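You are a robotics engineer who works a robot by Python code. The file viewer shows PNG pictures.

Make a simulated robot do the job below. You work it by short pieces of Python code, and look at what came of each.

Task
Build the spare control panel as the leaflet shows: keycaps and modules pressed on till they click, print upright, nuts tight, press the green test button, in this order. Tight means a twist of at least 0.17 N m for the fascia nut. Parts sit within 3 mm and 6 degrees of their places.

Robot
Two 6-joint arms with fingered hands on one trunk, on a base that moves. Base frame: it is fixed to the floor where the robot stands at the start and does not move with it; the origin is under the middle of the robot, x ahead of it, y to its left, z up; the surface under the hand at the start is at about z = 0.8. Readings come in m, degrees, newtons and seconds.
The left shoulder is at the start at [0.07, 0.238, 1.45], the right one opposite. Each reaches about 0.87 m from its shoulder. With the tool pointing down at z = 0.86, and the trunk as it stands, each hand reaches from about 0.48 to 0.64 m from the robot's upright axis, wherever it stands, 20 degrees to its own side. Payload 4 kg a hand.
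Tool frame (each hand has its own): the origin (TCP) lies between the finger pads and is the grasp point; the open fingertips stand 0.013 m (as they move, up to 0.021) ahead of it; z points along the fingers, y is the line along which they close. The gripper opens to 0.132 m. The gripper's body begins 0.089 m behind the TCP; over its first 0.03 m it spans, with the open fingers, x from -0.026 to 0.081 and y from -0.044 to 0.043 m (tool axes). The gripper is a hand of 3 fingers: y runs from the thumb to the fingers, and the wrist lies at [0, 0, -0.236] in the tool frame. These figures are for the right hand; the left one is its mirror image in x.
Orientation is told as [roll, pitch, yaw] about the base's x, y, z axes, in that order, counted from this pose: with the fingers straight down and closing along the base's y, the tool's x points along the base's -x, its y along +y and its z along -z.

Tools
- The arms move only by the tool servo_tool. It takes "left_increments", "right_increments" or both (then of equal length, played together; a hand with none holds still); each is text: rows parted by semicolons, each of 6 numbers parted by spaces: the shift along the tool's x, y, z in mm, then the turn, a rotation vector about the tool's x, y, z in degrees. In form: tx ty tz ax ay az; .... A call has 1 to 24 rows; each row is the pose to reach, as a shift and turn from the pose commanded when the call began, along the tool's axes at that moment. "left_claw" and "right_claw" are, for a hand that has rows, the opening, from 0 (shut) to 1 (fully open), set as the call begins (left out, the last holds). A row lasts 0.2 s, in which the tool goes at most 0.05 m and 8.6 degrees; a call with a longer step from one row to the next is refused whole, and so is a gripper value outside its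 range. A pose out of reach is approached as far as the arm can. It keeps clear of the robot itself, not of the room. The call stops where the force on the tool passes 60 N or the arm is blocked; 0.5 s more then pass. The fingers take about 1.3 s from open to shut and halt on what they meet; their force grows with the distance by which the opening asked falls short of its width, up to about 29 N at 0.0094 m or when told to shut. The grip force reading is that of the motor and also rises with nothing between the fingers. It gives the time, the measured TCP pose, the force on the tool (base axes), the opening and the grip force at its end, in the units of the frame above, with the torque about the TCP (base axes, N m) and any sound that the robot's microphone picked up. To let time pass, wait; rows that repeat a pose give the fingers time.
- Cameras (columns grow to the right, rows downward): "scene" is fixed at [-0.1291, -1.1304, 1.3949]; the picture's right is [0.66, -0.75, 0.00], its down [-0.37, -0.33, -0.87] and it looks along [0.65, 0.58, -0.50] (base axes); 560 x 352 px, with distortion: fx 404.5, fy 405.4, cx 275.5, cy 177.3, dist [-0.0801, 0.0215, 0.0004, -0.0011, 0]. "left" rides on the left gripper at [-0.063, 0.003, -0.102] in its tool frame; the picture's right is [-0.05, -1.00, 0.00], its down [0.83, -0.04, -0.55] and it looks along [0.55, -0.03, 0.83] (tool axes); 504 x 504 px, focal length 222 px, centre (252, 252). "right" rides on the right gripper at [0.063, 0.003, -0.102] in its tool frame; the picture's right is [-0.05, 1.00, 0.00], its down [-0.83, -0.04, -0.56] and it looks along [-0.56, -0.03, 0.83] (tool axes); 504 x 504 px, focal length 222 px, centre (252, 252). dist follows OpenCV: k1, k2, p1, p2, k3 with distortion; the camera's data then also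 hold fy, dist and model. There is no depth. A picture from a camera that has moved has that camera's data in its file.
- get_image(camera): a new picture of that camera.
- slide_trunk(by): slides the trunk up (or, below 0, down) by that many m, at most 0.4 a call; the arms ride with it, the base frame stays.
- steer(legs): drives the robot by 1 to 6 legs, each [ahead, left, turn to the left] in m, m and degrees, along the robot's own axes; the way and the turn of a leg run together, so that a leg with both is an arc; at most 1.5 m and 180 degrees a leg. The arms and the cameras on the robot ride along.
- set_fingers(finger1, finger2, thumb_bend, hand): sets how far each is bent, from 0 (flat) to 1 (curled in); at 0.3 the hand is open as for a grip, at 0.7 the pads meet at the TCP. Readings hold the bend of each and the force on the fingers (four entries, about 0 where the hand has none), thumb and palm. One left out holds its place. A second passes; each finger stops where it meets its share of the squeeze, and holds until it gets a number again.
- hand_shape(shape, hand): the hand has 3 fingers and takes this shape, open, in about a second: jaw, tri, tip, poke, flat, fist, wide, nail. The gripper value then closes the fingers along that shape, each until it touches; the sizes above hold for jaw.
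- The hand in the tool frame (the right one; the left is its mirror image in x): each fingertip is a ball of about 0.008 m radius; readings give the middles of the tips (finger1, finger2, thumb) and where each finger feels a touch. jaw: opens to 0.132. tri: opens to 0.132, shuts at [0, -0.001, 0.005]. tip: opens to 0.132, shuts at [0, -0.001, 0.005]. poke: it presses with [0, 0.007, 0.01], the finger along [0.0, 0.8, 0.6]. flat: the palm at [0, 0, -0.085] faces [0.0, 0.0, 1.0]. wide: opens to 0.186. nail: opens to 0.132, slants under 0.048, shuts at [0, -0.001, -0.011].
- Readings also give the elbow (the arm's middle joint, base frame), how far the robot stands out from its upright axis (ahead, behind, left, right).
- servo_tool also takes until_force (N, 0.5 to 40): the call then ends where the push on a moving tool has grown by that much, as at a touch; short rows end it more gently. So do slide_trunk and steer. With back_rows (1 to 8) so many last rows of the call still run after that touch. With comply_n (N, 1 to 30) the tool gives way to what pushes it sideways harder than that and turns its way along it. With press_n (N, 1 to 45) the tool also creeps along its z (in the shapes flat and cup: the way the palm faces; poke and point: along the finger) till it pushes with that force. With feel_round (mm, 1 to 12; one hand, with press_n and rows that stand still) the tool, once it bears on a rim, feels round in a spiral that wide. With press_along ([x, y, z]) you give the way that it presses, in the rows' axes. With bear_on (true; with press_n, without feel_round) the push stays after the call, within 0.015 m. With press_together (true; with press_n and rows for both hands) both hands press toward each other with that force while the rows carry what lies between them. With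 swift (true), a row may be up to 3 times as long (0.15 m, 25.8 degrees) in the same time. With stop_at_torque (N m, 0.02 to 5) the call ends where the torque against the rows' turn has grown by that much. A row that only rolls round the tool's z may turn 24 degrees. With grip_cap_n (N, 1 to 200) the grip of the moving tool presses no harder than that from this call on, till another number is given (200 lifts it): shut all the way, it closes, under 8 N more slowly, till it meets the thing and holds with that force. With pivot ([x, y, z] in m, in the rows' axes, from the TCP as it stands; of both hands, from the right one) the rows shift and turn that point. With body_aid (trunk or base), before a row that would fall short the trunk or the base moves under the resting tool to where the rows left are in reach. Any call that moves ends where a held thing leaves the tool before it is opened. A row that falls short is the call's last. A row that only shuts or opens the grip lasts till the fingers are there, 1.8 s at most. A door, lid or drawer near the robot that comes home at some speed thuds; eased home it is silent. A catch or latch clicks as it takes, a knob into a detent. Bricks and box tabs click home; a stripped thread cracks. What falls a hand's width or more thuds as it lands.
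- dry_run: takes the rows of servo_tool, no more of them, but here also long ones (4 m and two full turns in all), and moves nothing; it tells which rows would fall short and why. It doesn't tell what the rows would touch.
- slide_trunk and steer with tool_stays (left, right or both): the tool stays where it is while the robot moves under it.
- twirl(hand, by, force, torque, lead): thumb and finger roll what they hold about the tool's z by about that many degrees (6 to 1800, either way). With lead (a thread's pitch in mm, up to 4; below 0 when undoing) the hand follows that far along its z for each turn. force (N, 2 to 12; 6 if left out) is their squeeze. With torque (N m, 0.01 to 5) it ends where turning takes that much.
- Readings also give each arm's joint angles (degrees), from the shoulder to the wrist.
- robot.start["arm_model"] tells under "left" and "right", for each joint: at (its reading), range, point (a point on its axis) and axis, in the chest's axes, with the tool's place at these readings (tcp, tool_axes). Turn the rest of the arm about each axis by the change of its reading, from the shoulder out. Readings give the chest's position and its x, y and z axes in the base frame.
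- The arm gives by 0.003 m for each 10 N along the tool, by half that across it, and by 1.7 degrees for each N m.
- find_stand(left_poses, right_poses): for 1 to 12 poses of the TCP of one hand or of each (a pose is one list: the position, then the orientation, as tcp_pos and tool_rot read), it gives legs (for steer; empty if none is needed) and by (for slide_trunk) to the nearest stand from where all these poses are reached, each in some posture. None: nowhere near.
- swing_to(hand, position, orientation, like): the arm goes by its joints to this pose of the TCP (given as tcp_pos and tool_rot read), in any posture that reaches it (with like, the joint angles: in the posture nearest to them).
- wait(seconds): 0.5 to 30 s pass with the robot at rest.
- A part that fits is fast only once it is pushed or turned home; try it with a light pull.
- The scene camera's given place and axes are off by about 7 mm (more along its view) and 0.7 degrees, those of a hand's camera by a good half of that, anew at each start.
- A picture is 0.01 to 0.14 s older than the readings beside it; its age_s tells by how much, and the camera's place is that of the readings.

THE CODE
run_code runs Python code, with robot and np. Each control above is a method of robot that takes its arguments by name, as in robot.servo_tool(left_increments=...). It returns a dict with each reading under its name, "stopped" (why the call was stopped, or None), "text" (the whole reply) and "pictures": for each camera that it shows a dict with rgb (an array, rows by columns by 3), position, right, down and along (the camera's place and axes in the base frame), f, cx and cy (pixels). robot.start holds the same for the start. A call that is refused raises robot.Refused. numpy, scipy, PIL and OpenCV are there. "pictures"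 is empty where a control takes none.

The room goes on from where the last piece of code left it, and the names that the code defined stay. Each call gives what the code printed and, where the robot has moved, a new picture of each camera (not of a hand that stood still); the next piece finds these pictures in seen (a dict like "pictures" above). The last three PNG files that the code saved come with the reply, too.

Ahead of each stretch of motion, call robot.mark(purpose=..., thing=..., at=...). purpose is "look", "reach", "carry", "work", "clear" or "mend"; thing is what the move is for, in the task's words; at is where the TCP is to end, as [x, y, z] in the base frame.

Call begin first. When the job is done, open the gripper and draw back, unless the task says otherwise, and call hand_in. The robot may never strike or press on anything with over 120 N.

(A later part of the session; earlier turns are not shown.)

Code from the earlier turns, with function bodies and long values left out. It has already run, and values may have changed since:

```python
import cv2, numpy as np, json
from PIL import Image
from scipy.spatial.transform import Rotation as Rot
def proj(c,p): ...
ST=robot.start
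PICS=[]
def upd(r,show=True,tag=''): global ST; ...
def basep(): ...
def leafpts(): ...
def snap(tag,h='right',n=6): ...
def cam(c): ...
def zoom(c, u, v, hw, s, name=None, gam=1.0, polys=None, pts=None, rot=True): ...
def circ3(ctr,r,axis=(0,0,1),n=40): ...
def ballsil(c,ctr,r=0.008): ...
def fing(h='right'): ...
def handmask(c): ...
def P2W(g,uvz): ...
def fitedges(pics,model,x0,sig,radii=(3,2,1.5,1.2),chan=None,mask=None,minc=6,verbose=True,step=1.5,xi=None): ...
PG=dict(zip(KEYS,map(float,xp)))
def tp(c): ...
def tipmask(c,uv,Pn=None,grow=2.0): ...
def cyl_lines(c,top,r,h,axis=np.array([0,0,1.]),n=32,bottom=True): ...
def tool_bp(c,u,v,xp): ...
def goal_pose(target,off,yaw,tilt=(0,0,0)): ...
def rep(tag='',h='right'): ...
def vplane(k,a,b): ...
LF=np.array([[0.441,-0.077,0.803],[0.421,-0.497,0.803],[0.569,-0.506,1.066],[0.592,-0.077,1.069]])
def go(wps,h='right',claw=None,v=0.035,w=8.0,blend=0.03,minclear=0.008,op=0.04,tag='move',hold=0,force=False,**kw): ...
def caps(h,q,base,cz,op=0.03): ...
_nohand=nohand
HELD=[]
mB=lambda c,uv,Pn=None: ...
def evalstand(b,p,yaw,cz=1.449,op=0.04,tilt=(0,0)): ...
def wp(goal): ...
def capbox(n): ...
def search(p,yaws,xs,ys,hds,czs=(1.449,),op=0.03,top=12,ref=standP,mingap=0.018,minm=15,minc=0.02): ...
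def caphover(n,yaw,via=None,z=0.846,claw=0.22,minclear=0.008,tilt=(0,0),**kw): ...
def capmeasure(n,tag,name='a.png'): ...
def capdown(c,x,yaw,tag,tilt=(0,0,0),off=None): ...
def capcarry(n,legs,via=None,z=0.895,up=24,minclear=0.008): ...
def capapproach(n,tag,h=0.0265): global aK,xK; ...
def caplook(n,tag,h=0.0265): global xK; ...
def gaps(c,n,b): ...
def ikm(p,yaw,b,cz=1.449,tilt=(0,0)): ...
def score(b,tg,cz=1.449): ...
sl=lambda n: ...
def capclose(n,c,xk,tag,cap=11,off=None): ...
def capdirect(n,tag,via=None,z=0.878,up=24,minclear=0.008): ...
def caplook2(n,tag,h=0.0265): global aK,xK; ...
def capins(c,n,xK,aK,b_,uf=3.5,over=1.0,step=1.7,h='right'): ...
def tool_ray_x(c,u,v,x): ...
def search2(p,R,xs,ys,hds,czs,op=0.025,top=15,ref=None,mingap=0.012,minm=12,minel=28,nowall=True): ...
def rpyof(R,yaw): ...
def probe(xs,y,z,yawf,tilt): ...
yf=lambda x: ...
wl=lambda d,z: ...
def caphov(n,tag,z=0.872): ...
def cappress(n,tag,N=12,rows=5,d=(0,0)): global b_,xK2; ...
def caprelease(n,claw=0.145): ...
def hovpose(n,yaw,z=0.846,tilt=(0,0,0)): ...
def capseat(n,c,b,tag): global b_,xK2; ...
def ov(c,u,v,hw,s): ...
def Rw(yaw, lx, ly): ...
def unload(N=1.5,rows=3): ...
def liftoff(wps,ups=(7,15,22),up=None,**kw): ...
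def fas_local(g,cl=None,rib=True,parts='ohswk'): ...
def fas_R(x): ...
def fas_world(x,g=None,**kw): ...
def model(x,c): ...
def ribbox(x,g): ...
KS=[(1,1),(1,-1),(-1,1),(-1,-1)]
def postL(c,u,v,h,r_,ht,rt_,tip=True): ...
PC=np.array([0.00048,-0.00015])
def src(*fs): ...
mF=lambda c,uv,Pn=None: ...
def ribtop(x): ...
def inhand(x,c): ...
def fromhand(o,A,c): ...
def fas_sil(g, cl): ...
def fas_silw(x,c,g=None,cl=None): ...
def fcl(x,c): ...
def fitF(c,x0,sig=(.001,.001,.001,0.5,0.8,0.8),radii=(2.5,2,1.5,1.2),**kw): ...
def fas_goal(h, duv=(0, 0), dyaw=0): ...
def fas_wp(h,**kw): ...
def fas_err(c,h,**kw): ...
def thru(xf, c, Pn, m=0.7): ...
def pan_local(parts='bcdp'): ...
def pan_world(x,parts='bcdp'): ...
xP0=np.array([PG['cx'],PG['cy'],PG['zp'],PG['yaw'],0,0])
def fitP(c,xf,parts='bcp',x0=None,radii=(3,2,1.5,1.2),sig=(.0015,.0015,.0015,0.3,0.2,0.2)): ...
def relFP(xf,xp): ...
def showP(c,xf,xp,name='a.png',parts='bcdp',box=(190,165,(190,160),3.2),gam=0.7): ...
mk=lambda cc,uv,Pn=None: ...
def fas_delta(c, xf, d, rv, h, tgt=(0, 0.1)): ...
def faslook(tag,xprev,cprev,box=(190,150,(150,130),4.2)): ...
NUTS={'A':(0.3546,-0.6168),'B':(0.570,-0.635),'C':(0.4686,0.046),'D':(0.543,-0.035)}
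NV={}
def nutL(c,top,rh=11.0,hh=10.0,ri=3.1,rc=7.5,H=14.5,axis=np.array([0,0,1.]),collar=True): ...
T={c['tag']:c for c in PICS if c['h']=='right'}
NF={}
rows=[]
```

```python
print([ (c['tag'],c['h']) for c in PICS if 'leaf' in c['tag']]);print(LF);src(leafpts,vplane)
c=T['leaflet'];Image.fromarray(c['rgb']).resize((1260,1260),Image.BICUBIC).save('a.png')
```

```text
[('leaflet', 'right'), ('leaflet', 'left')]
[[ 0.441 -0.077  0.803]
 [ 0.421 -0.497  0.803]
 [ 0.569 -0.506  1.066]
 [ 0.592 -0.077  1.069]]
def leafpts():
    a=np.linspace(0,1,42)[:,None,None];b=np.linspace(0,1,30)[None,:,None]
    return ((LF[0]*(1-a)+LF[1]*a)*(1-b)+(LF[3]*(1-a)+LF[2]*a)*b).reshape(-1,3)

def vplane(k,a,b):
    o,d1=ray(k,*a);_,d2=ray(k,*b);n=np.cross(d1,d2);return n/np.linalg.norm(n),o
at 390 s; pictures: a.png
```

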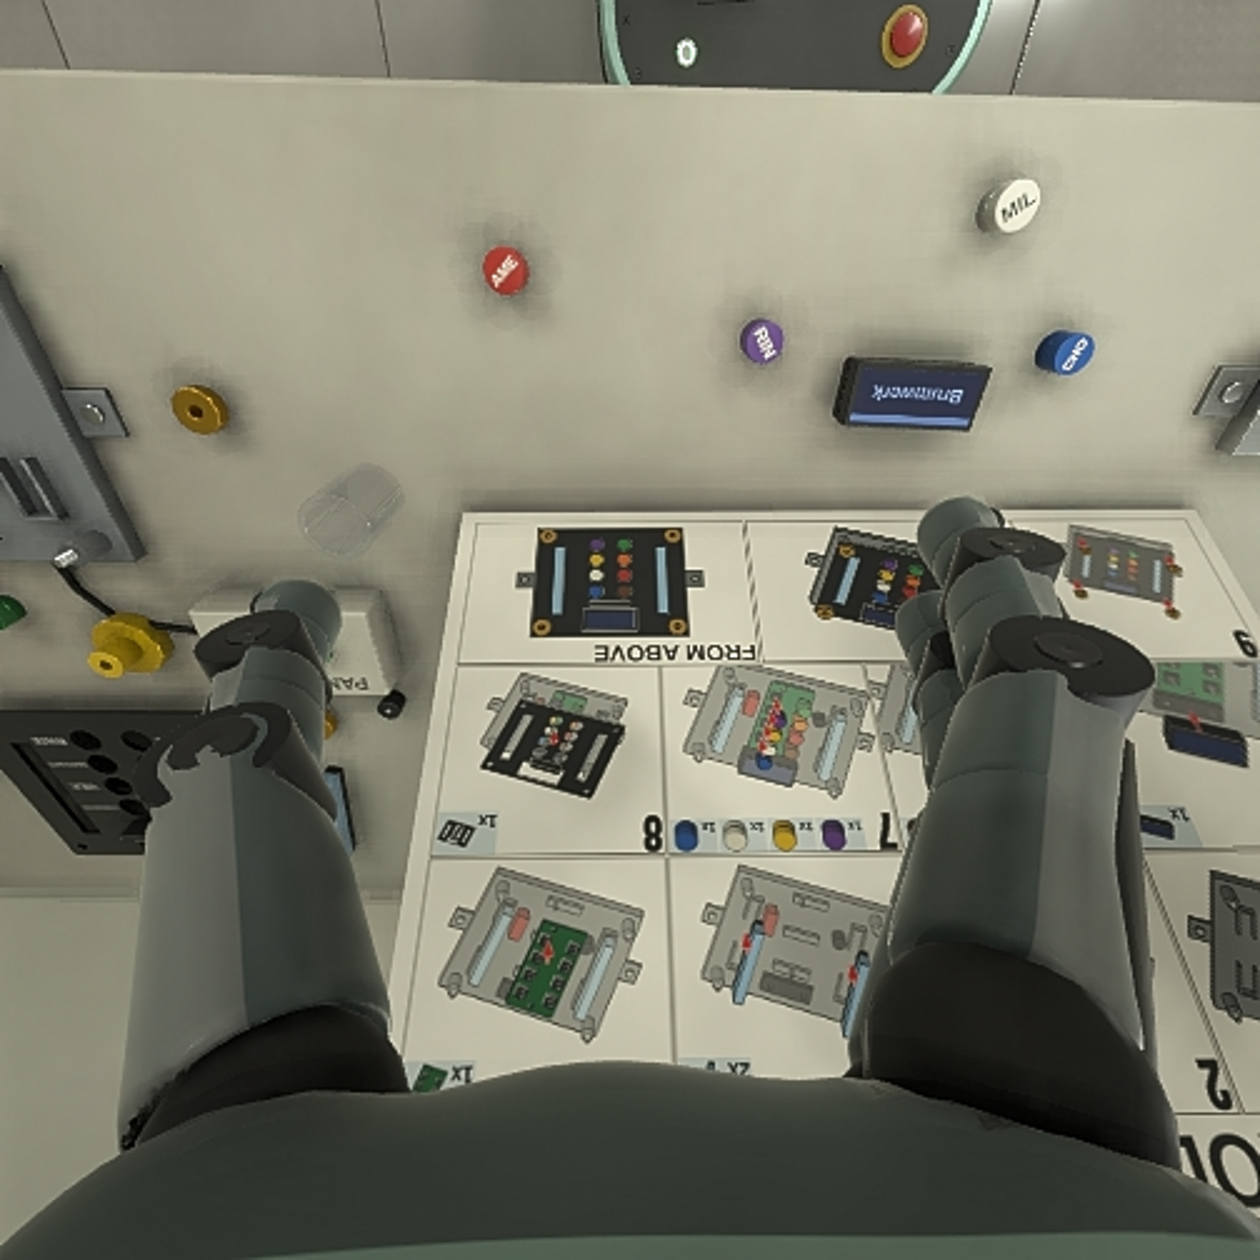

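```python
NUTS={n:NF[n][0][:2].copy() for n in NF};print(NUTS)
def studW(k,h): return P2W(PG,[PC[0]+k[0]*0.068,PC[1]+k[1]*0.083,h])[0]
bb=basep()[0]
for cz_ in (1.39,1.42,1.449):
    print('chest',cz_)
    for k_ in KS: print(' stud',k_,studW(k_,0.035).round(3),evalstand(bb,studW(k_,0.033),0,cz_))
    for n,yaw in (('A',-25),('B',-100),('B',-10),('B',-150)): print(' nut',n,yaw,evalstand(bb,np.r_[NUTS[n],0.812],yaw,cz_))
    print(' button',evalstand(bb,[0.4893,-0.5948,0.85],-100,cz_))
print(robot.start['arm_model']['right']['joints'] if 'joints' in robot.start['arm_model']['right'] else robot.start['arm_model']['right'])
```

```text
{'A': array([ 0.3546, -0.6136]), 'B': array([ 0.5688, -0.6324]), 'C': array([0.4683, 0.0473]), 'D': array([ 0.5439, -0.0321])}
chest 1.39
 stud (1, 1) [ 0.42  -0.703  0.848] (np.float64(0.0), 22, (np.float64(0.093), 'f'), np.float64(0.044), [-10, 22, 104, 22, -93, -49])
 stud (1, -1) [ 0.407 -0.868  0.848] (np.float64(0.0), 26, (np.float64(0.257), 'f'), np.float64(0.044), [-40, 63, 107, 53, -59, -37])
 stud (-1, 1) [ 0.284 -0.693  0.848] (np.float64(0.0), 22, (np.float64(0.132), 'f'), np.float64(0.044), [-29, 5, 122, 4, -93, -52])
 stud (-1, -1) [ 0.272 -0.858  0.848] (np.float64(0.0), 7, (np.float64(0.276), 'f'), np.float64(0.044), [-59, 59, 124, 32, -56, -19])
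 nut A -25 (np.float64(0.0), 21, (np.float64(0.017), 'f'), np.float64(0.044), [-10, -2, 101, -2, -92, -30])
 nut B -100 (np.float64(0.0), 32, (np.float64(0.075), 'wrist'), np.float64(0.044), [23, 15, 58, 14, -83, 38])
 nut B -10 (np.float64(0.0), 32, (np.float64(0.075), 'wrist'), np.float64(0.044), [23, 15, 58, 14, -83, -52])
 nut B -150 (np.float64(0.0), 32, (np.float64(0.075), 'wrist'), np.float64(0.044), [23, 15, 58, 14, -83, 88])
 button (np.float64(0.0), 20, (np.float64(0.005), 'cam'), np.float64(0.044), [12, 8, 83, 8, -95, 45])
chest 1.42
 stud (1, 1) [ 0.42  -0.703  0.848] (np.float64(0.0), 26, (np.float64(0.093), 'f'), np.float64(0.044), [-10, 20, 99, 20, -89, -52])
 stud (1, -1) [ 0.407 -0.868  0.848] (np.float64(0.0), 31, (np.float64(0.257), 'f'), np.float64(0.044), [-35, 53, 101, 48, -63, -44])
 stud (-1, 1) [ 0.284 -0.693  0.848] (np.float64(0.0), 27, (np.float64(0.132), 'f'), np.float64(0.044), [-28, 4, 116, 4, -88, -53])
 stud (-1, -1) [ 0.272 -0.858  0.848] (np.float64(0.0), 12, (np.float64(0.276), 'f'), np.float64(0.044), [-54, 47, 119, 30, -59, -31])
 nut A -25 (np.float64(0.0), 22, (np.float64(0.017), 'f'), np.float64(0.044), [-9, -1, 95, -1, -86, -30])
 nut B -100 (np.float64(0.0), 37, (np.float64(0.075), 'wrist'), np.float64(0.044), [25, 14, 50, 13, -76, 36])
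 nut B -10 (np.float64(0.0), 37, (np.float64(0.075), 'wrist'), np.float64(0.044), [25, 14, 50, 13, -76, -54])
 nut B -150 (np.float64(0.0), 37, (np.float64(0.075), 'wrist'), np.float64(0.044), [25, 14, 50, 13, -76, 86])
 button (np.float64(0.0), 25, (np.float64(0.005), 'cam'), np.float64(0.044), [12, 8, 78, 7, -90, 44])
chest 1.449
 stud (1, 1) [ 0.42  -0.703  0.848] (np.float64(0.0), 31, (np.float64(0.093), 'f'), np.float64(0.044), [-9, 18, 93, 18, -84, -54])
 stud (1, -1) [ 0.407 -0.868  0.848] (np.float64(0.0), 36, (np.float64(0.257), 'f'), np.float64(0.044), [-30, 46, 95, 44, -64, -50])
 stud (-1, 1) [ 0.284 -0.693  0.848] (np.float64(0.0), 27, (np.float64(0.132), 'f'), np.float64(0.044), [-27, 4, 110, 3, -83, -53])
 stud (-1, -1) [ 0.272 -0.858  0.848] (np.float64(0.0), 16, (np.float64(0.276), 'f'), np.float64(0.044), [-50, 39, 113, 28, -59, -38])
 nut A -25 (np.float64(0.0), 22, (np.float64(0.017), 'f'), np.float64(0.044), [-8, -1, 89, -1, -81, -29])
 nut B -100 (np.float64(0.0), 36, (np.float64(0.075), 'wrist'), np.float64(0.044), [29, 13, 38, 12, -68, 35])
 nut B -10 (np.float64(0.0), 36, (np.float64(0.075), 'wrist'), np.float64(0.044), [29, 13, 38, 12, -68, -55])
 nut B -150 (np.float64(0.0), 36, (np.float64(0.075), 'wrist'), np.float64(0.044), [29, 13, 38, 12, -68, 85])
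 button (np.float64(0.0), 30, (np.float64(0.005), 'cam'), np.float64(0.044), [13, 7, 71, 7, -84, 43])
{'at': [-0.03, -9.47, 0.0, 115.1, -10.43, -114.64, -94.4], 'range': [[-66.0, 170.0], [-23.0, 147.0], [0.0, 0.0], [2.0, 144.0], [-164.0, 164.0], [-115.0, 115.0], [-172.0, 172.0]], 'point': [[0.0671, -0.168, 0.0006], [0.0671, -0.2378, 0.0006], [0.0673, -0.2219, -0.0943], [0.0975, -0.185, -0.3156], [0.2016, -0.1876, -0.2999], [0.3957, -0.2026, -0.2099], [0.3959, -0.2026, -0.2649]], 'axis': [[0.0, -1.0, -0.0001], [-1.0, 0.0, -0.0015], [0.0, 0.0, 0.0], [0.0002, -0.9864, -0.1646], [0.905, -0.0698, 0.4197], [-0.0767, -0.9971, -0.0004], [0.003, 0.0001, -1.0]], 'slides': [False, False, False, False, False, False, False], 'tcp': [0.3964, -0.2025, -0.4462], 'tool_axes': [[-1.0, 0.0, -0.003], [0.0, 1.0, 0.0001], [0.003, 0.0001, -1.0]]}
at 390 s; pictures: none, as the robot has not moved
```

```python
robot.mark(purpose='clear',thing='fascia',at=[0.382,-0.783,0.915])
r=robot.servo_tool(right_increments='0 0 0 0 0 0;0 0 -0.8 0 0 0;0 0 -2.5 0 0 0',right_claw=0.09);upd(r,False);rep('release','right');fing()
r=robot.slide_trunk(by=0.06);upd(r,False);rep('trunk','right');print(ST['chest position'])
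c139=snap('c139');s139=snap('s139','scene')
```

```text
release t 391.4 p [0.3814, -0.784, 0.8543] rot [-0.9, -0.4, -93.8] F [-0.6, 0.6, -0.5] T [0.02, -0.01, -0.03] w 0.0111 g 0.1 stop  
tips [[0.0117, 0.0137, 0.005], [-0.0116, 0.014, 0.0052], [0.0001, -0.0156, 0.0049]] bend [0.67, 0.67, 0.67] ff [0.0, 0.1, 0.0, 0.0, 0.1, 0.1]
trunk t 392.7 p [0.3814, -0.7831, 0.9144] rot [-0.9, -0.3, -93.8] F [-0.5, 0.2, 0.0] T [0.03, -0.03, 0.01] w 0.0111 g 0.0 stop  
[-0.0682, -0.635, 1.449]
at 393 s; pictures: scene, right, left
```

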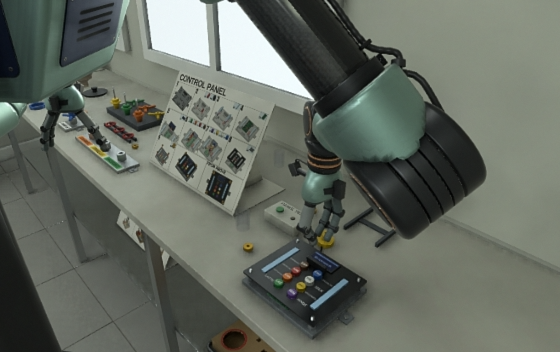

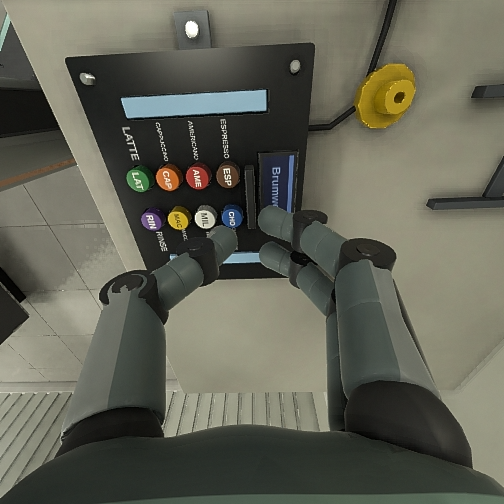

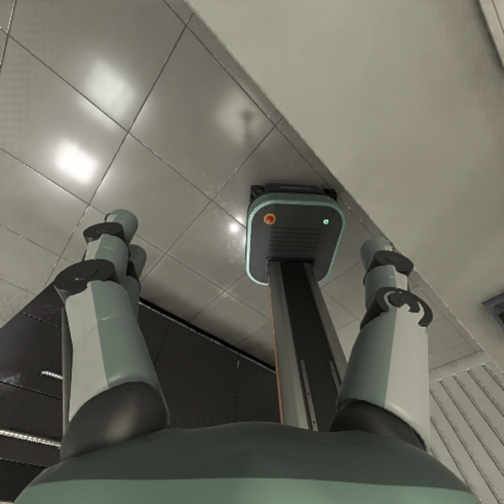

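```python
xF0=np.r_[P2W(PG,[PC[0],PC[1],0.022])[0],PG['yaw'],0,0]
def top_world(x,parts='bcds'):
    # parts that stand out of the fascia, in the panel's frame
    Ls=pan_local(''.join(p_ for p_ in parts if p_!='s'))
    if 's' in parts: Ls+=[circ3([PC[0]+k_[0]*0.068,PC[1]+k_[1]*0.083,0.0277],0.002,n=13) for k_ in KS]
    R_=fas_R(x);return [x[:3]+l@R_.T for l in Ls]
def fas_outer(x,c,cl): return fas_silw(x,c,cl=cl)[:4]
xp=fitedges([c139],lambda x,c:top_world(x,'bcs'),xP0,(.0015,.0015,.0015,0.3,0.15,0.15),radii=(3,2,1.5,1.2),mask=mF,minc=8)
cl_=fcl(xF0,c139)
xf=fitedges([c139],lambda x,c:fas_outer(x,c,cl_)+fas_world(x,rib=False,parts='h'),xF0,(.0015,.0015,.002,0.5,0.7,0.7),radii=(3,2,1.5,1.2),mask=mF,minc=6)
print([z.round(2) for z in relFP(xf,xp)])
zoom(c139,190,160,(135,125),4.6,name='a.png',gam=0.7,polys=top_world(xp)+fas_outer(xf,c139,cl_)+fas_world(xf,rib=True,parts='h'),rot=False)
zoom(s139,305,290,(70,55),8,name='b.png',gam=0.7,rot=False)
```

```text
fit [ 0.3459 -0.78    0.8133 -4.1404  0.5629  0.0777] sd [0.0001 0.     0.0001 0.0367 0.0866 0.1   ] n 427 med 0.23 inl 0.88
fit [ 0.3462 -0.7806  0.834  -4.4339  0.0164  0.2555] sd [0.0001 0.     0.0001 0.0426 0.1106 0.1752] n 197 med 0.11 inl 0.92
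[array([-0.15, -0.26, 20.64]), array([-0.55,  0.18, -0.29])]
at 393 s; pictures: a.png, b.png
```

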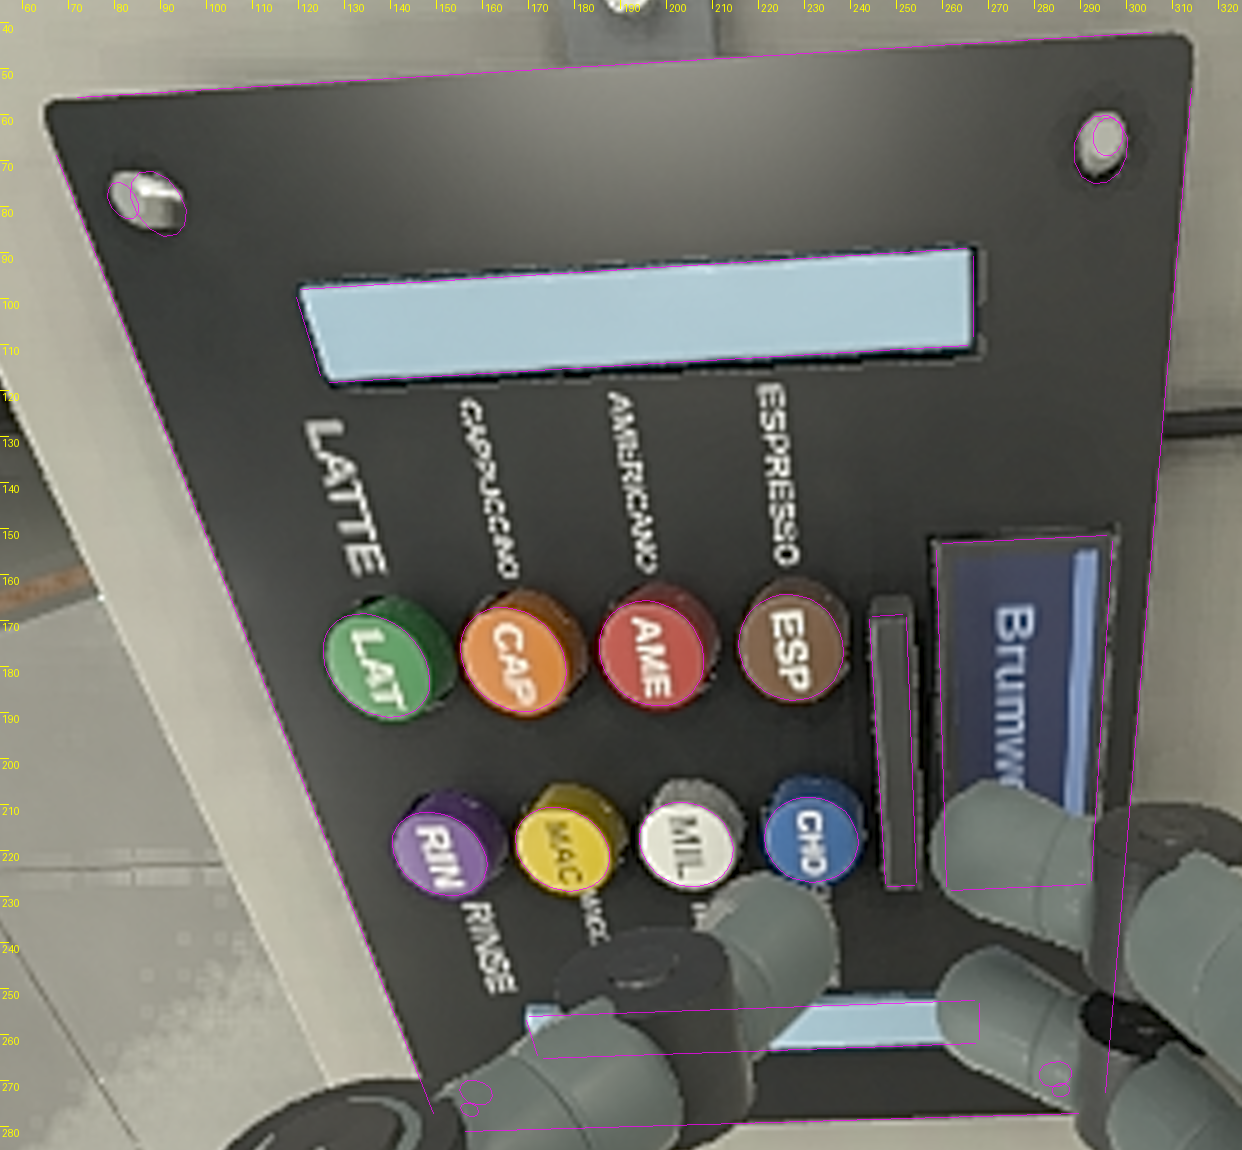

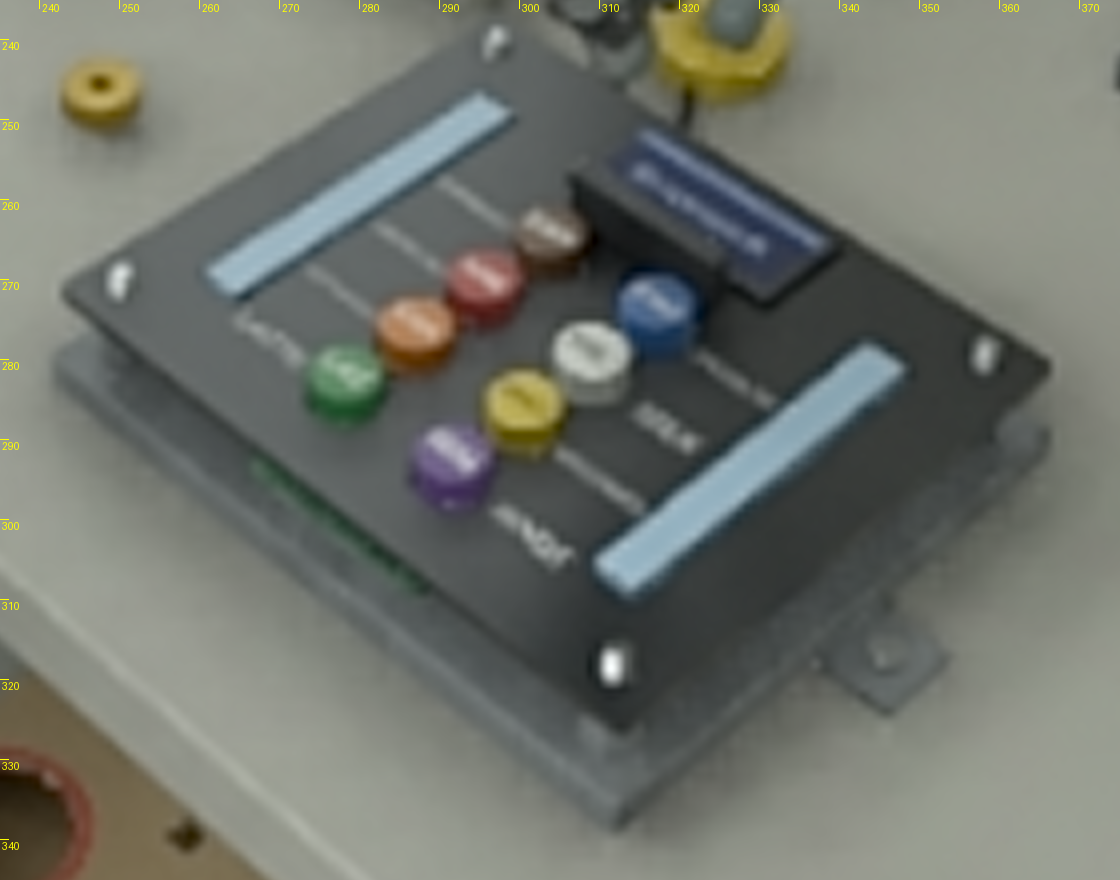

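```python
robot.mark(purpose='reach',thing='fascia nut',at=[float(NUTS['A'][0]),float(NUTS['A'][1]),0.812])
r=robot.hand_shape(shape='nail',hand='right');upd(r,False);rep('shape','right');fing()
pt,Rt=goal_pose(np.r_[NUTS['A'],0.845],[0,0.002,0],10);W=np.r_[pt,0,0,10]
r=go([[0.357,-0.64,0.89,0,0,-10],W],claw=0.25,hold=2,v=0.035,blend=0.025,op=0.04,tag='hover',grip_cap_n=8);fing()
c140=snap('c140')
```

```text
shape t 393.6 p [0.3814, -0.7835, 0.9146] rot [-1.0, -0.4, -93.8] F [0.4, -0.1, -0.9] T [-0.02, 0.0, 0.01] w 0.1308 g 0.0 stop  
tips [[0.0117, 0.0714, 0.0063], [-0.0122, 0.0724, 0.0055], [-0.0002, -0.0736, 0.0046]] bend [0.31, 0.31, 0.32] ff [0.1, 0.0, 0.1, 0.0, 0.1, 0.0]
rows 14 ik err 0.0 [] joint margin 20 clear (0.033, 'f', 13) q end [ -9.  -1.  96.  -1. -87. -65.]
hover t 397.5 p [0.3541, -0.6176, 0.8442] rot [-0.3, -0.2, 10.1] F [0.5, 0.2, 0.2] T [0.01, -0.01, 0.01] w 0.0341 g 0.0 stop  {'right_mean force': [0.29, -0.19, -0.44]}
tips [[0.012, 0.0252, -0.0108], [-0.0115, 0.0241, -0.0104], [0.0004, -0.0262, -0.0118]] bend [0.65, 0.65, 0.49] ff [0.0, 0.1, 0.0, 0.1, 0.0, 0.1]
at 398 s; pictures: scene, right
```

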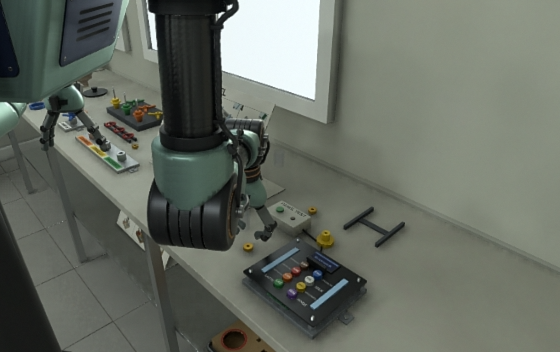

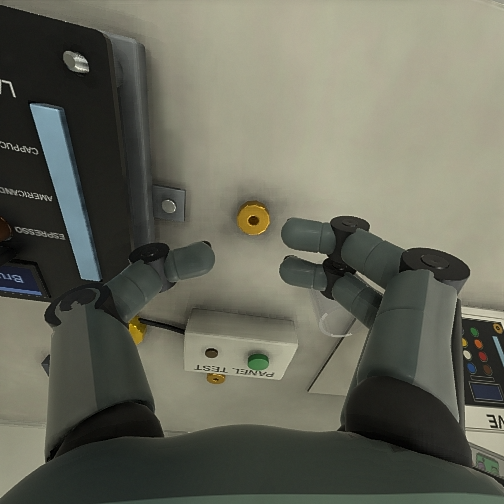

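```python
s140=snap('s140','scene')
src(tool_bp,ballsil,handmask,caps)
p,Rm=tp(c140)
pl=[ballsil(c140,p+Rm@t,0.008) if False else circ3(p+Rm@t,0.008,(p+Rm@t)-cam(c140)['position']) for t in c140['tips']]
zoom(c140,270,255,(190,70),3.4,name='a.png',gam=0.8,polys=pl,rot=False)
zoom(s140,255,215,(45,45),10,name='b.png',gam=0.7,rot=False)
```

```text
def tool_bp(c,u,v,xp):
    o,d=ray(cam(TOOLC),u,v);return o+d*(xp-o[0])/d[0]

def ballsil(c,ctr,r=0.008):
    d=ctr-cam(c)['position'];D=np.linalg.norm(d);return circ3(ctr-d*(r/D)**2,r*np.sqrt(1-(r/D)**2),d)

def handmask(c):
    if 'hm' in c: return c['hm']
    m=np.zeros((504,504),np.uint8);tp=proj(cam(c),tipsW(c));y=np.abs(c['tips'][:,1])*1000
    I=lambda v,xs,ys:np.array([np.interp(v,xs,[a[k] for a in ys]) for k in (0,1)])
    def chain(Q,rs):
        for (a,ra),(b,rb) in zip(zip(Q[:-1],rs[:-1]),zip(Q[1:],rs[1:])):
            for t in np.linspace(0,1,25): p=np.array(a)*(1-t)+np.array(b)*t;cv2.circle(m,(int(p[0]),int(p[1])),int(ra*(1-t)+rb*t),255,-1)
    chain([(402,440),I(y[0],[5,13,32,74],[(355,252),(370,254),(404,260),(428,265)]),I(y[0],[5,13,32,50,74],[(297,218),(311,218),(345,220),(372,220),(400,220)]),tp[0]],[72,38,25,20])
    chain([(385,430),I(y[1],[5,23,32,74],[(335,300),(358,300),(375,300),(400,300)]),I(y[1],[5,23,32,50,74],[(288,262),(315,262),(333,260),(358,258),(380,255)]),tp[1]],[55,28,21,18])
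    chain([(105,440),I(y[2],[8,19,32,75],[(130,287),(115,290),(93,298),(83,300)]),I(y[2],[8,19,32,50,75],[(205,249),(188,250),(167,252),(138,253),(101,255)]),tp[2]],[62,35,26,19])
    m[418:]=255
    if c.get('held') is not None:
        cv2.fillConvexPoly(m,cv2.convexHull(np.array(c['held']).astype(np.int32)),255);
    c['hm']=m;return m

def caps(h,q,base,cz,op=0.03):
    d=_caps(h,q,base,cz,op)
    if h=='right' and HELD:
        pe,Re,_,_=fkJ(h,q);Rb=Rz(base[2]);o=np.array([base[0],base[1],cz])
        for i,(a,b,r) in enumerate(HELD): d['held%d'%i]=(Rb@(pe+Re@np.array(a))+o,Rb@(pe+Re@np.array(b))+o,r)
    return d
at 398 s; pictures: a.png, b.png
```

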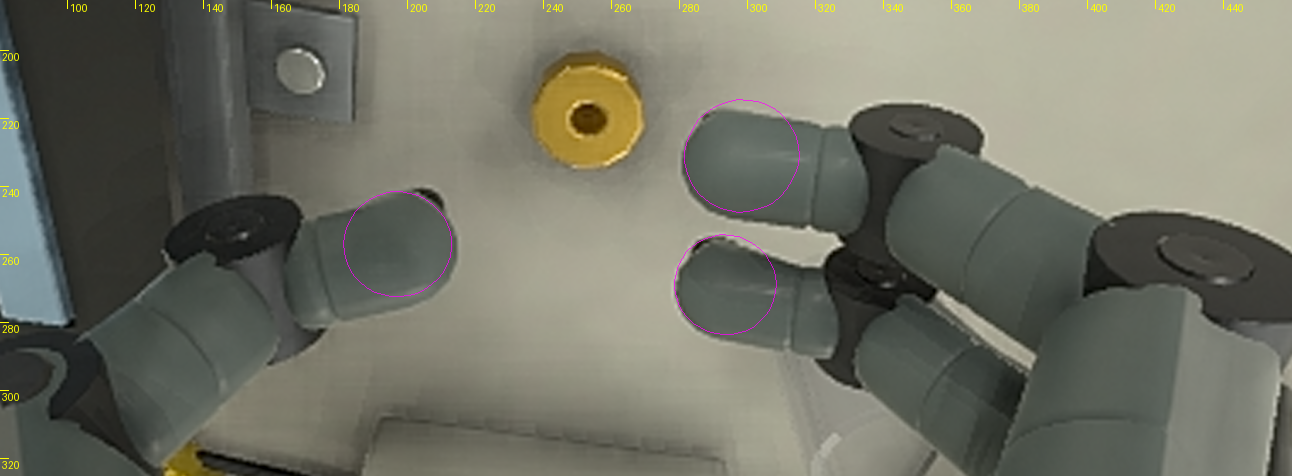

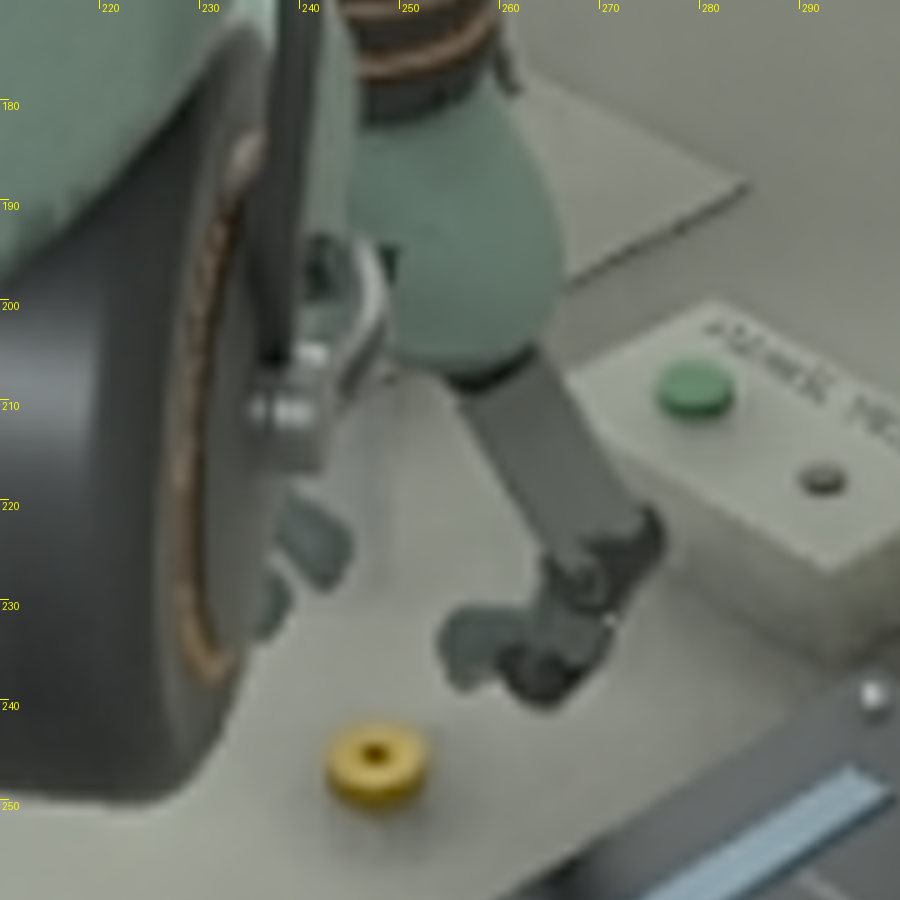

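```python
for nm,(u,v),xs in (('f1 j1',(349,223.5),(19,20.5,22)),('f2 j1',(339.5,264),(-5,-3.5,-2)),('th j1',(147.5,250.5),(7,8.5,10)),('f1 j2',(434,261),(20,22,24)),('th j2',(82,294),(8,10,12)),('th nail',(206,242),(0,2,4)),('f1 nail',(288,219),(12,14,16))):
    print(nm,[(tool_bp(c140,u,v,x_/1000)*1000).round(1).tolist() for x_ in xs])
x=fitedges([c140],lambda x,c:nutL(c,x,11,8,3.2,collar=False),np.r_[NUTS['A'],0.8136],[.003,.003,.0007],radii=(5,4,3,2,1.5,1.2),mask=lambda cc,uv,Pn=None:tipmask(cc,uv,Pn,2.0))
xA=x;print(Rm.T@(x-p)*1000)
```

```text
f1 j1 [[19.0, 45.4, -19.0], [20.5, 44.1, -21.9], [22.0, 42.7, -24.7]]
f2 j1 [[-5.0, 46.1, -16.4], [-3.5, 45.2, -18.4], [-2.0, 44.3, -20.3]]
th j1 [[7.0, -49.5, -13.6], [8.5, -48.1, -16.0], [10.0, -46.7, -18.4]]
f1 j2 [[20.0, 60.7, -49.4], [22.0, 58.2, -51.9], [24.0, 55.7, -54.5]]
th j2 [[8.0, -62.6, -44.1], [10.0, -60.2, -46.3], [12.0, -57.8, -48.5]]
th nail [[0.0, -24.3, 3.7], [2.0, -23.4, 0.3], [4.0, -22.5, -3.1]]
f1 nail [[12.0, 22.3, 3.3], [14.0, 21.7, -0.9], [16.0, 21.0, -5.1]]
fit [ 0.3543 -0.6147  0.8136] sd [0.0002 0.0001 0.0004] n 89 med 0.17 inl 0.88
[-0.5586  3.0301 30.6087]
at 398 s; pictures: none, as the robot has not moved
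```

```python
OFFN=np.array([0,0.002,-0.0118])
def nutT(x,c):
    p,Rm=tp(c);A=Rot.from_rotvec([x[3],x[4],0],degrees=True).as_matrix() if len(x)>3 else np.eye(3);return p+Rm@x[:3],-(Rm@A)[:,2]
def nutmask(c,uv,Pn=None,grow=1.8):
    ok=np.ones(len(uv),bool);k_=cam(c);p,Rm=tp(c)
    for i,t in enumerate(c['tips']):
        for s in np.linspace(0,0.022,7):
            q=p+Rm@(t+s*np.array([0,0.95*np.sign(t[1]),-0.3]));cc=proj(k_,q)[0];rr=0.008*k_['f']/((q-k_['position'])@k_['along'])+grow
            ok&=np.linalg.norm(uv-cc,axis=1)>rr
    return ok
def gold(im): return im[...,0]-im[...,2]
def fitN(c,x0,sig=(.0015,.0015,.001,1.5,1.5),radii=(4,3,2,1.5,1.2),name=None,hw=40):
    def m(x,cc): top,ax=nutT(x,cc);return nutL(cc,top,10.87,8.1,3.3,axis=ax,collar=False)
    x=fitedges([c],m,x0,sig,radii=radii,mask=nutmask,verbose=False);print('nut',(x[:3]*1000).round(2),x[3:].round(2))
    if name: uv=proj(cam(c),nutT(x,c)[0])[0];zoom(c,uv[0],uv[1]-4,hw,400/hw,name=name,polys=m(x,c),gam=0.85,rot=False)
    return x
pt,Rt=goal_pose(xA,OFFN,60);W=np.r_[pt,0,0,60];W1=W.copy();W1[2]+=0.012;W1[5]=52
r=go([W1,W],v=0.012,blend=0.005,hold=2,op=0.04,tag='down',minclear=0.005);fing()
c141=snap('c141');xn=fitN(c141,np.r_[OFFN,0,0],sig=(.002,.002,.0015,0.3,0.3),name='a.png')
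```

```text
rows 8 ik err 0.0 [] joint margin 22 clear (0.036, 'f', 0) q end [  -8.   -1.   86.   -1.  -79. -114.]
down t 399.6 p [0.358, -0.6148, 0.8026] rot [0.0, 0.0, 59.9] F [-0.1, -0.1, -0.4] T [-0.02, 0.05, 0.0] w 0.0341 g 0.1 stop  {'right_mean force': [0.3, 0.02, 0.1]}
tips [[0.012, 0.0252, -0.0108], [-0.0115, 0.0241, -0.0104], [0.0004, -0.0262, -0.0118]] bend [0.65, 0.65, 0.49] ff [0.0, 0.0, 0.0, 0.0, 0.0, 0.1]
nut [  0.51   2.87 -12.63] [0.12 0.24]
at 400 s; pictures: scene, right, a.png
```

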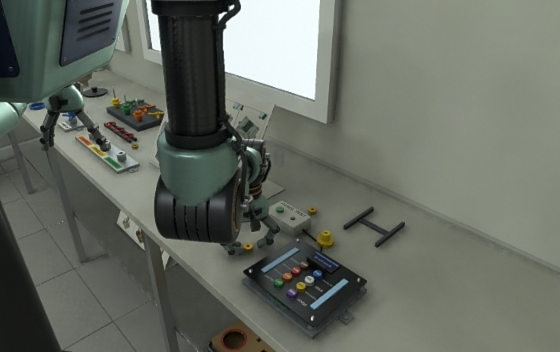

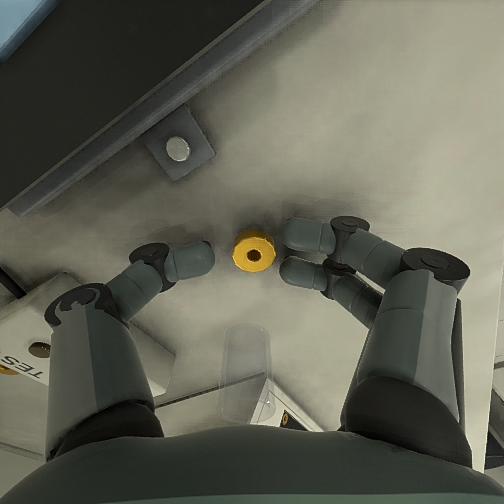

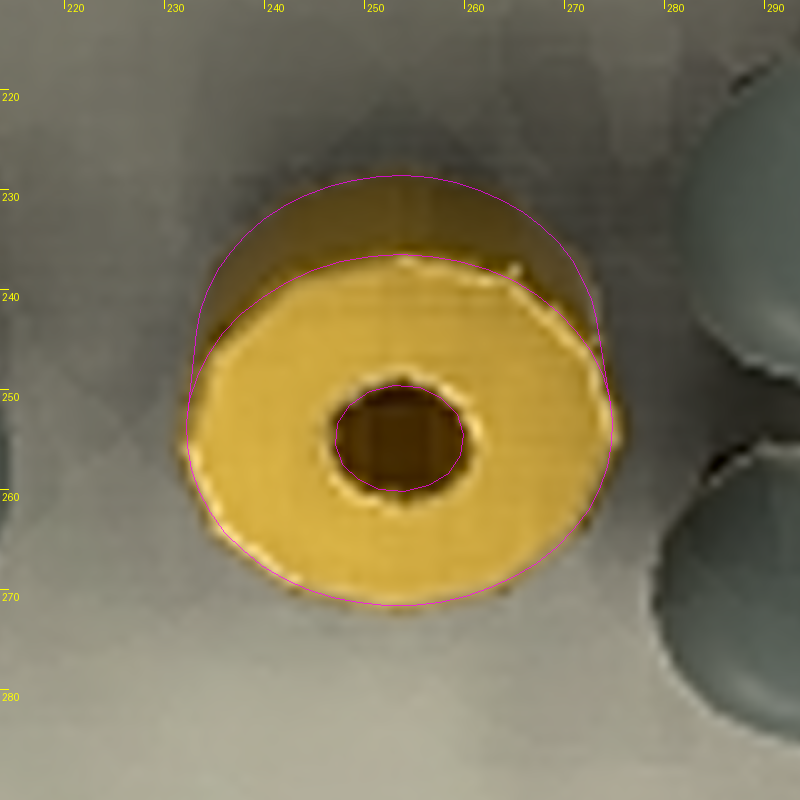

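```python
r=robot.servo_tool(right_increments='0.4 0.7 0.7 0 0 0;0.4 0.7 1.4 0 0 0;0.4 0.7 2.0 0 0 0;0.4 0.7 2.6 0 0 0',until_force=2);upd(r,False);rep('touch','right');fing()
c142=snap('c142');xn=fitN(c142,xn,sig=(.002,.002,.0015,0.3,0.3))
r=robot.servo_tool(right_increments=';'.join(['0 0 0 0 0 0']*4),right_claw=0.05,grip_cap_n=8,press_n=3);upd(r,False);rep('close','right');fing()
c143=snap('c143');xn=fitN(c143,np.r_[0,0.002,xn[2],0,0],sig=(.002,.002,.0015,1.5,1.5),name='a.png')
```

```text
touch t 400.7 p [0.3568, -0.6144, 0.7999] rot [0.0, 0.0, 59.8] F [0.0, 0.6, -0.5] T [-0.01, -0.02, 0.01] w 0.0341 g 0.1 stop  
tips [[0.012, 0.0252, -0.0108], [-0.0115, 0.0241, -0.0104], [0.0004, -0.0262, -0.0118]] bend [0.65, 0.65, 0.49] ff [0.1, 0.1, 0.1, 0.0, 0.1, 0.0]
nut [ -0.3    1.92 -14.83] [0.18 0.45]
close t 402.9 p [0.3566, -0.6152, 0.7982] rot [0.0, 0.0, 59.8] F [-0.1, -0.2, 2.7] T [-0.02, 0.04, 0.01] w 0.0118 g 7.9 stop  {'right_mean force': [-0.2, 0.08, 3.09], 'right_touch': [[0.0083, 0.0081, -0.0109], [-0.0069, 0.0068, -0.0109], [0.0006, -0.0112, -0.0133]]}
tips [[0.0116, 0.0114, -0.0115], [-0.0122, 0.0111, -0.0114], [0.0005, -0.0174, -0.0133]] bend [0.73, 0.73, 0.54] ff [4.6, 3.7, 0.1, 0.0, 7.4, 0.0]
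nut [  1.23  -0.6  -16.63] [1.53 1.55]
at 403 s; pictures: scene, right, a.png
```

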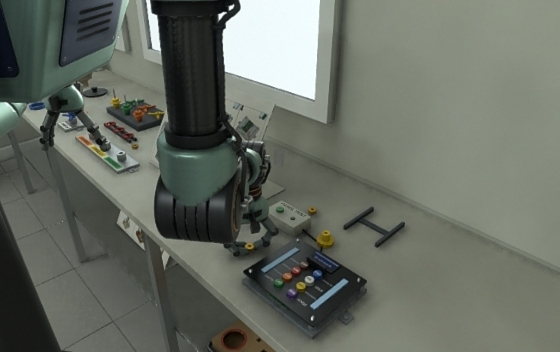

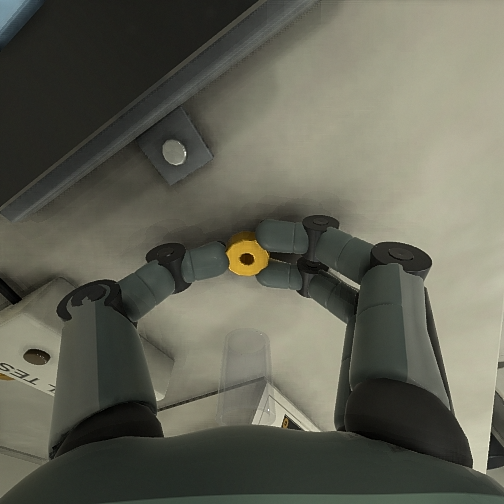

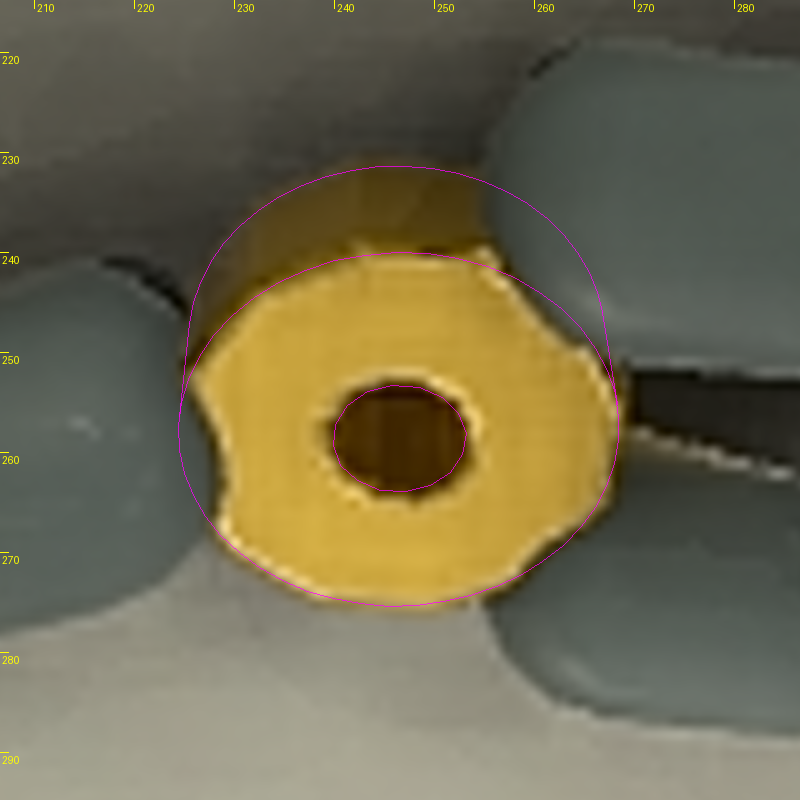

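```python
HN=0.0128
def nutgoal(k_,hfoot,xn,yaw,tilt=True):
    off=xn[:3]+(Rot.from_rotvec([xn[3],xn[4],0],degrees=True).as_matrix() if tilt else np.eye(3))@[0,0,HN]
    return studW(k_,hfoot),off,yaw,((xn[3],xn[4],0) if tilt else (0,0,0))
HELD[:]=[]
W=wp(nutgoal((1,1),0.0417,xn,95,False));print(W)
robot.mark(purpose='carry',thing='fascia nut',at=[float(W[0]),float(W[1]),0.836])
W1=np.r_[0.362,-0.62,0.862,0,0,68];W2=W.copy();W2[2]=0.862
r=liftoff([W1,W2,W],ups=(4,12,20,28),v=0.025,blend=0.012,hold=2,op=0.03,minclear=0.005);fing()
c144=snap('c144');xn=fitN(c144,xn,sig=(.001,.001,.001,1.5,1.5),name='a.png')
```

```text
[ 0.4191 -0.7016  0.8507  0.      0.     95.    ]
rows 11 ik err 0.0 [] joint margin 22 clear (0.054, 'f', 0) q end [  -9.   18.   94.   18.  -85. -148.]
lift t 405.6 p [0.4188, -0.7022, 0.849] rot [-0.3, -0.2, 95.0] F [0.2, -0.3, 0.3] T [-0.03, -0.01, 0.01] w 0.0114 g 8.3 stop  {'right_mean force': [0.45, -0.41, -0.38], 'right_touch': [[0.0073, 0.0077, -0.011], [-0.0072, 0.0068, -0.0105], [0.0001, -0.0109, -0.0117]]}
tips [[0.0116, 0.0114, -0.0115], [-0.0122, 0.0111, -0.0114], [0.0005, -0.0174, -0.0133]] bend [0.73, 0.73, 0.54] ff [4.5, 3.3, 0.0, 0.0, 6.6, 0.1]
nut [  1.82  -0.58 -16.53] [1.58 0.84]
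at 406 s; pictures: scene, right, a.png
```

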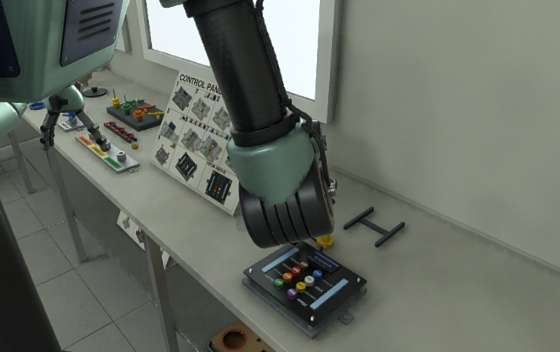

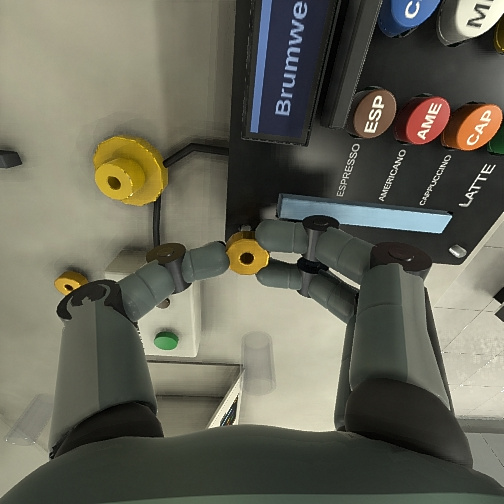

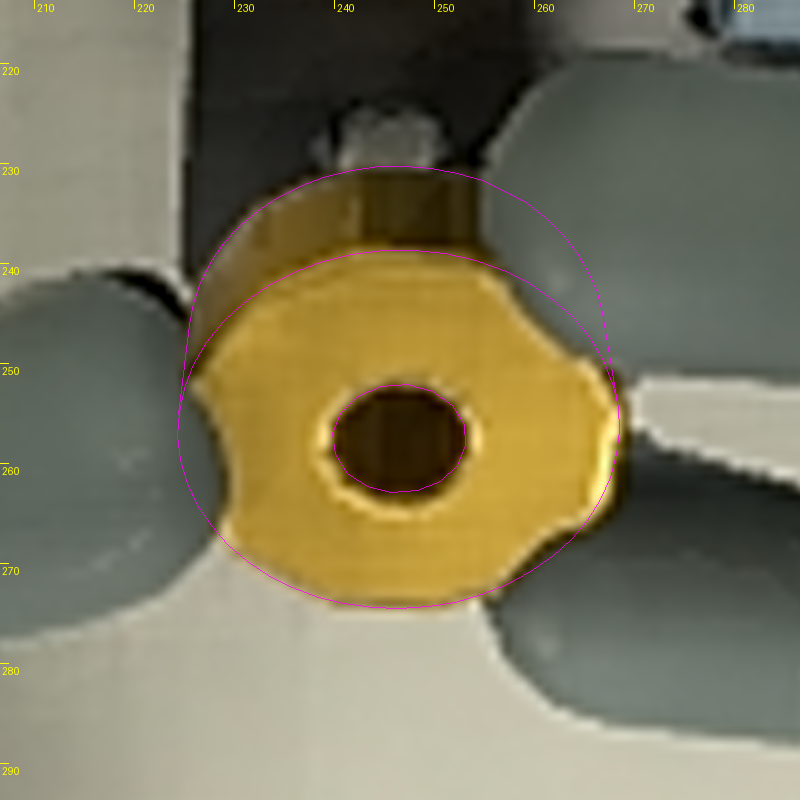

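```python
def nailmask(c,uv,Pn=None):
    if 'nm' not in c:
        m=np.zeros((504,504),np.uint8);k_=cam(c);p,Rm=tp(c)
        for i,t in enumerate(c['tips']):
            s=np.sign(t[1]);j1=t+[0,s*0.0212,-0.0075 if s>0 else -0.004];j2=np.array([t[0],s*(0.046+0.5*abs(t[1])),-0.052 if s>0 else -0.046]);j3=np.array([t[0],s*0.03,-0.088])
            for a,b_2,ra,rb in ((t,j1,0.0088,0.0095),(j1,j1,0.013,0.013),(j1,j2,0.0105,0.011),(j2,j2,0.017,0.017),(j2,j3,0.015,0.016)):
                for w in np.linspace(0,1,12):
                    q=p+Rm@(a*(1-w)+b_2*w);z=(q-k_['position'])@k_['along'];cc=proj(k_,q)[0];cv2.circle(m,(int(cc[0]),int(cc[1])),int((ra*(1-w)+rb*w)*222/z*np.hypot(1,np.linalg.norm(cc-252)/300)+2),255,-1)
        m[418:]=255;cv2.circle(m,(250,251),30,255,-1);c['nm']=m
    i=np.clip(uv.round().astype(int),0,503);return c['nm'][i[:,1],i[:,0]]==0
def asm_lines(x,c,cl,skip=()):
    Ls=pan_local('bcd')+[circ3([PC[0]+k_[0]*0.068,PC[1]+k_[1]*0.083,0.0277],0.002,n=13) for k_ in KS if k_ not in skip]
    R_=fas_R(x);return [x[:3]+l@R_.T for l in Ls]
xp=fitedges([c144],lambda x,c:asm_lines(x,c,None,[(1,1)]),xP0,(.0015,.0015,.0015,0.3,0.15,0.15),radii=(4,3,2,1.5,1.2),mask=nailmask,minc=8)
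im=c144['rgb'].copy();im[c144['nm']>0]//=2
zoom(dict(c144,rgbf=im.astype(np.float32)),290,150,(214,150),3,name='a.png',polys=asm_lines(xp,c144,None),rot=False,gam=0.8)
p,Rm=tp(c144);top,ax=nutT(xn,c144);pl=nutL(c144,top,10.87,8.1,3.3,axis=ax,collar=False)
for t in c144['tips']:
    q=p+Rm@t;pl.append(ballsil(c144,q));dz=(top-q)@ax;pl.append(circ3(q+ax*dz,np.sqrt(0.008**2-dz**2),ax))
s_=xp[:3]+fas_R(xp)@np.r_[PC+[0.068,0.083],0];pl+=[circ3(s_+[0,0,h],r_) for h,r_ in ((0.0217,0.0038),(0.0217,0.003),(0.0277,0.002))]
zoom(c144,247,252,48,10,name='b.png',polys=pl,rot=False,gam=0.7)
```

```text
fit [ 0.3445 -0.78    0.8111 -4.0845 -0.0164  0.0861] sd [0.     0.     0.0001 0.0297 0.0854 0.0745] n 338 med 0.23 inl 0.73
at 406 s; pictures: a.png, b.png
```

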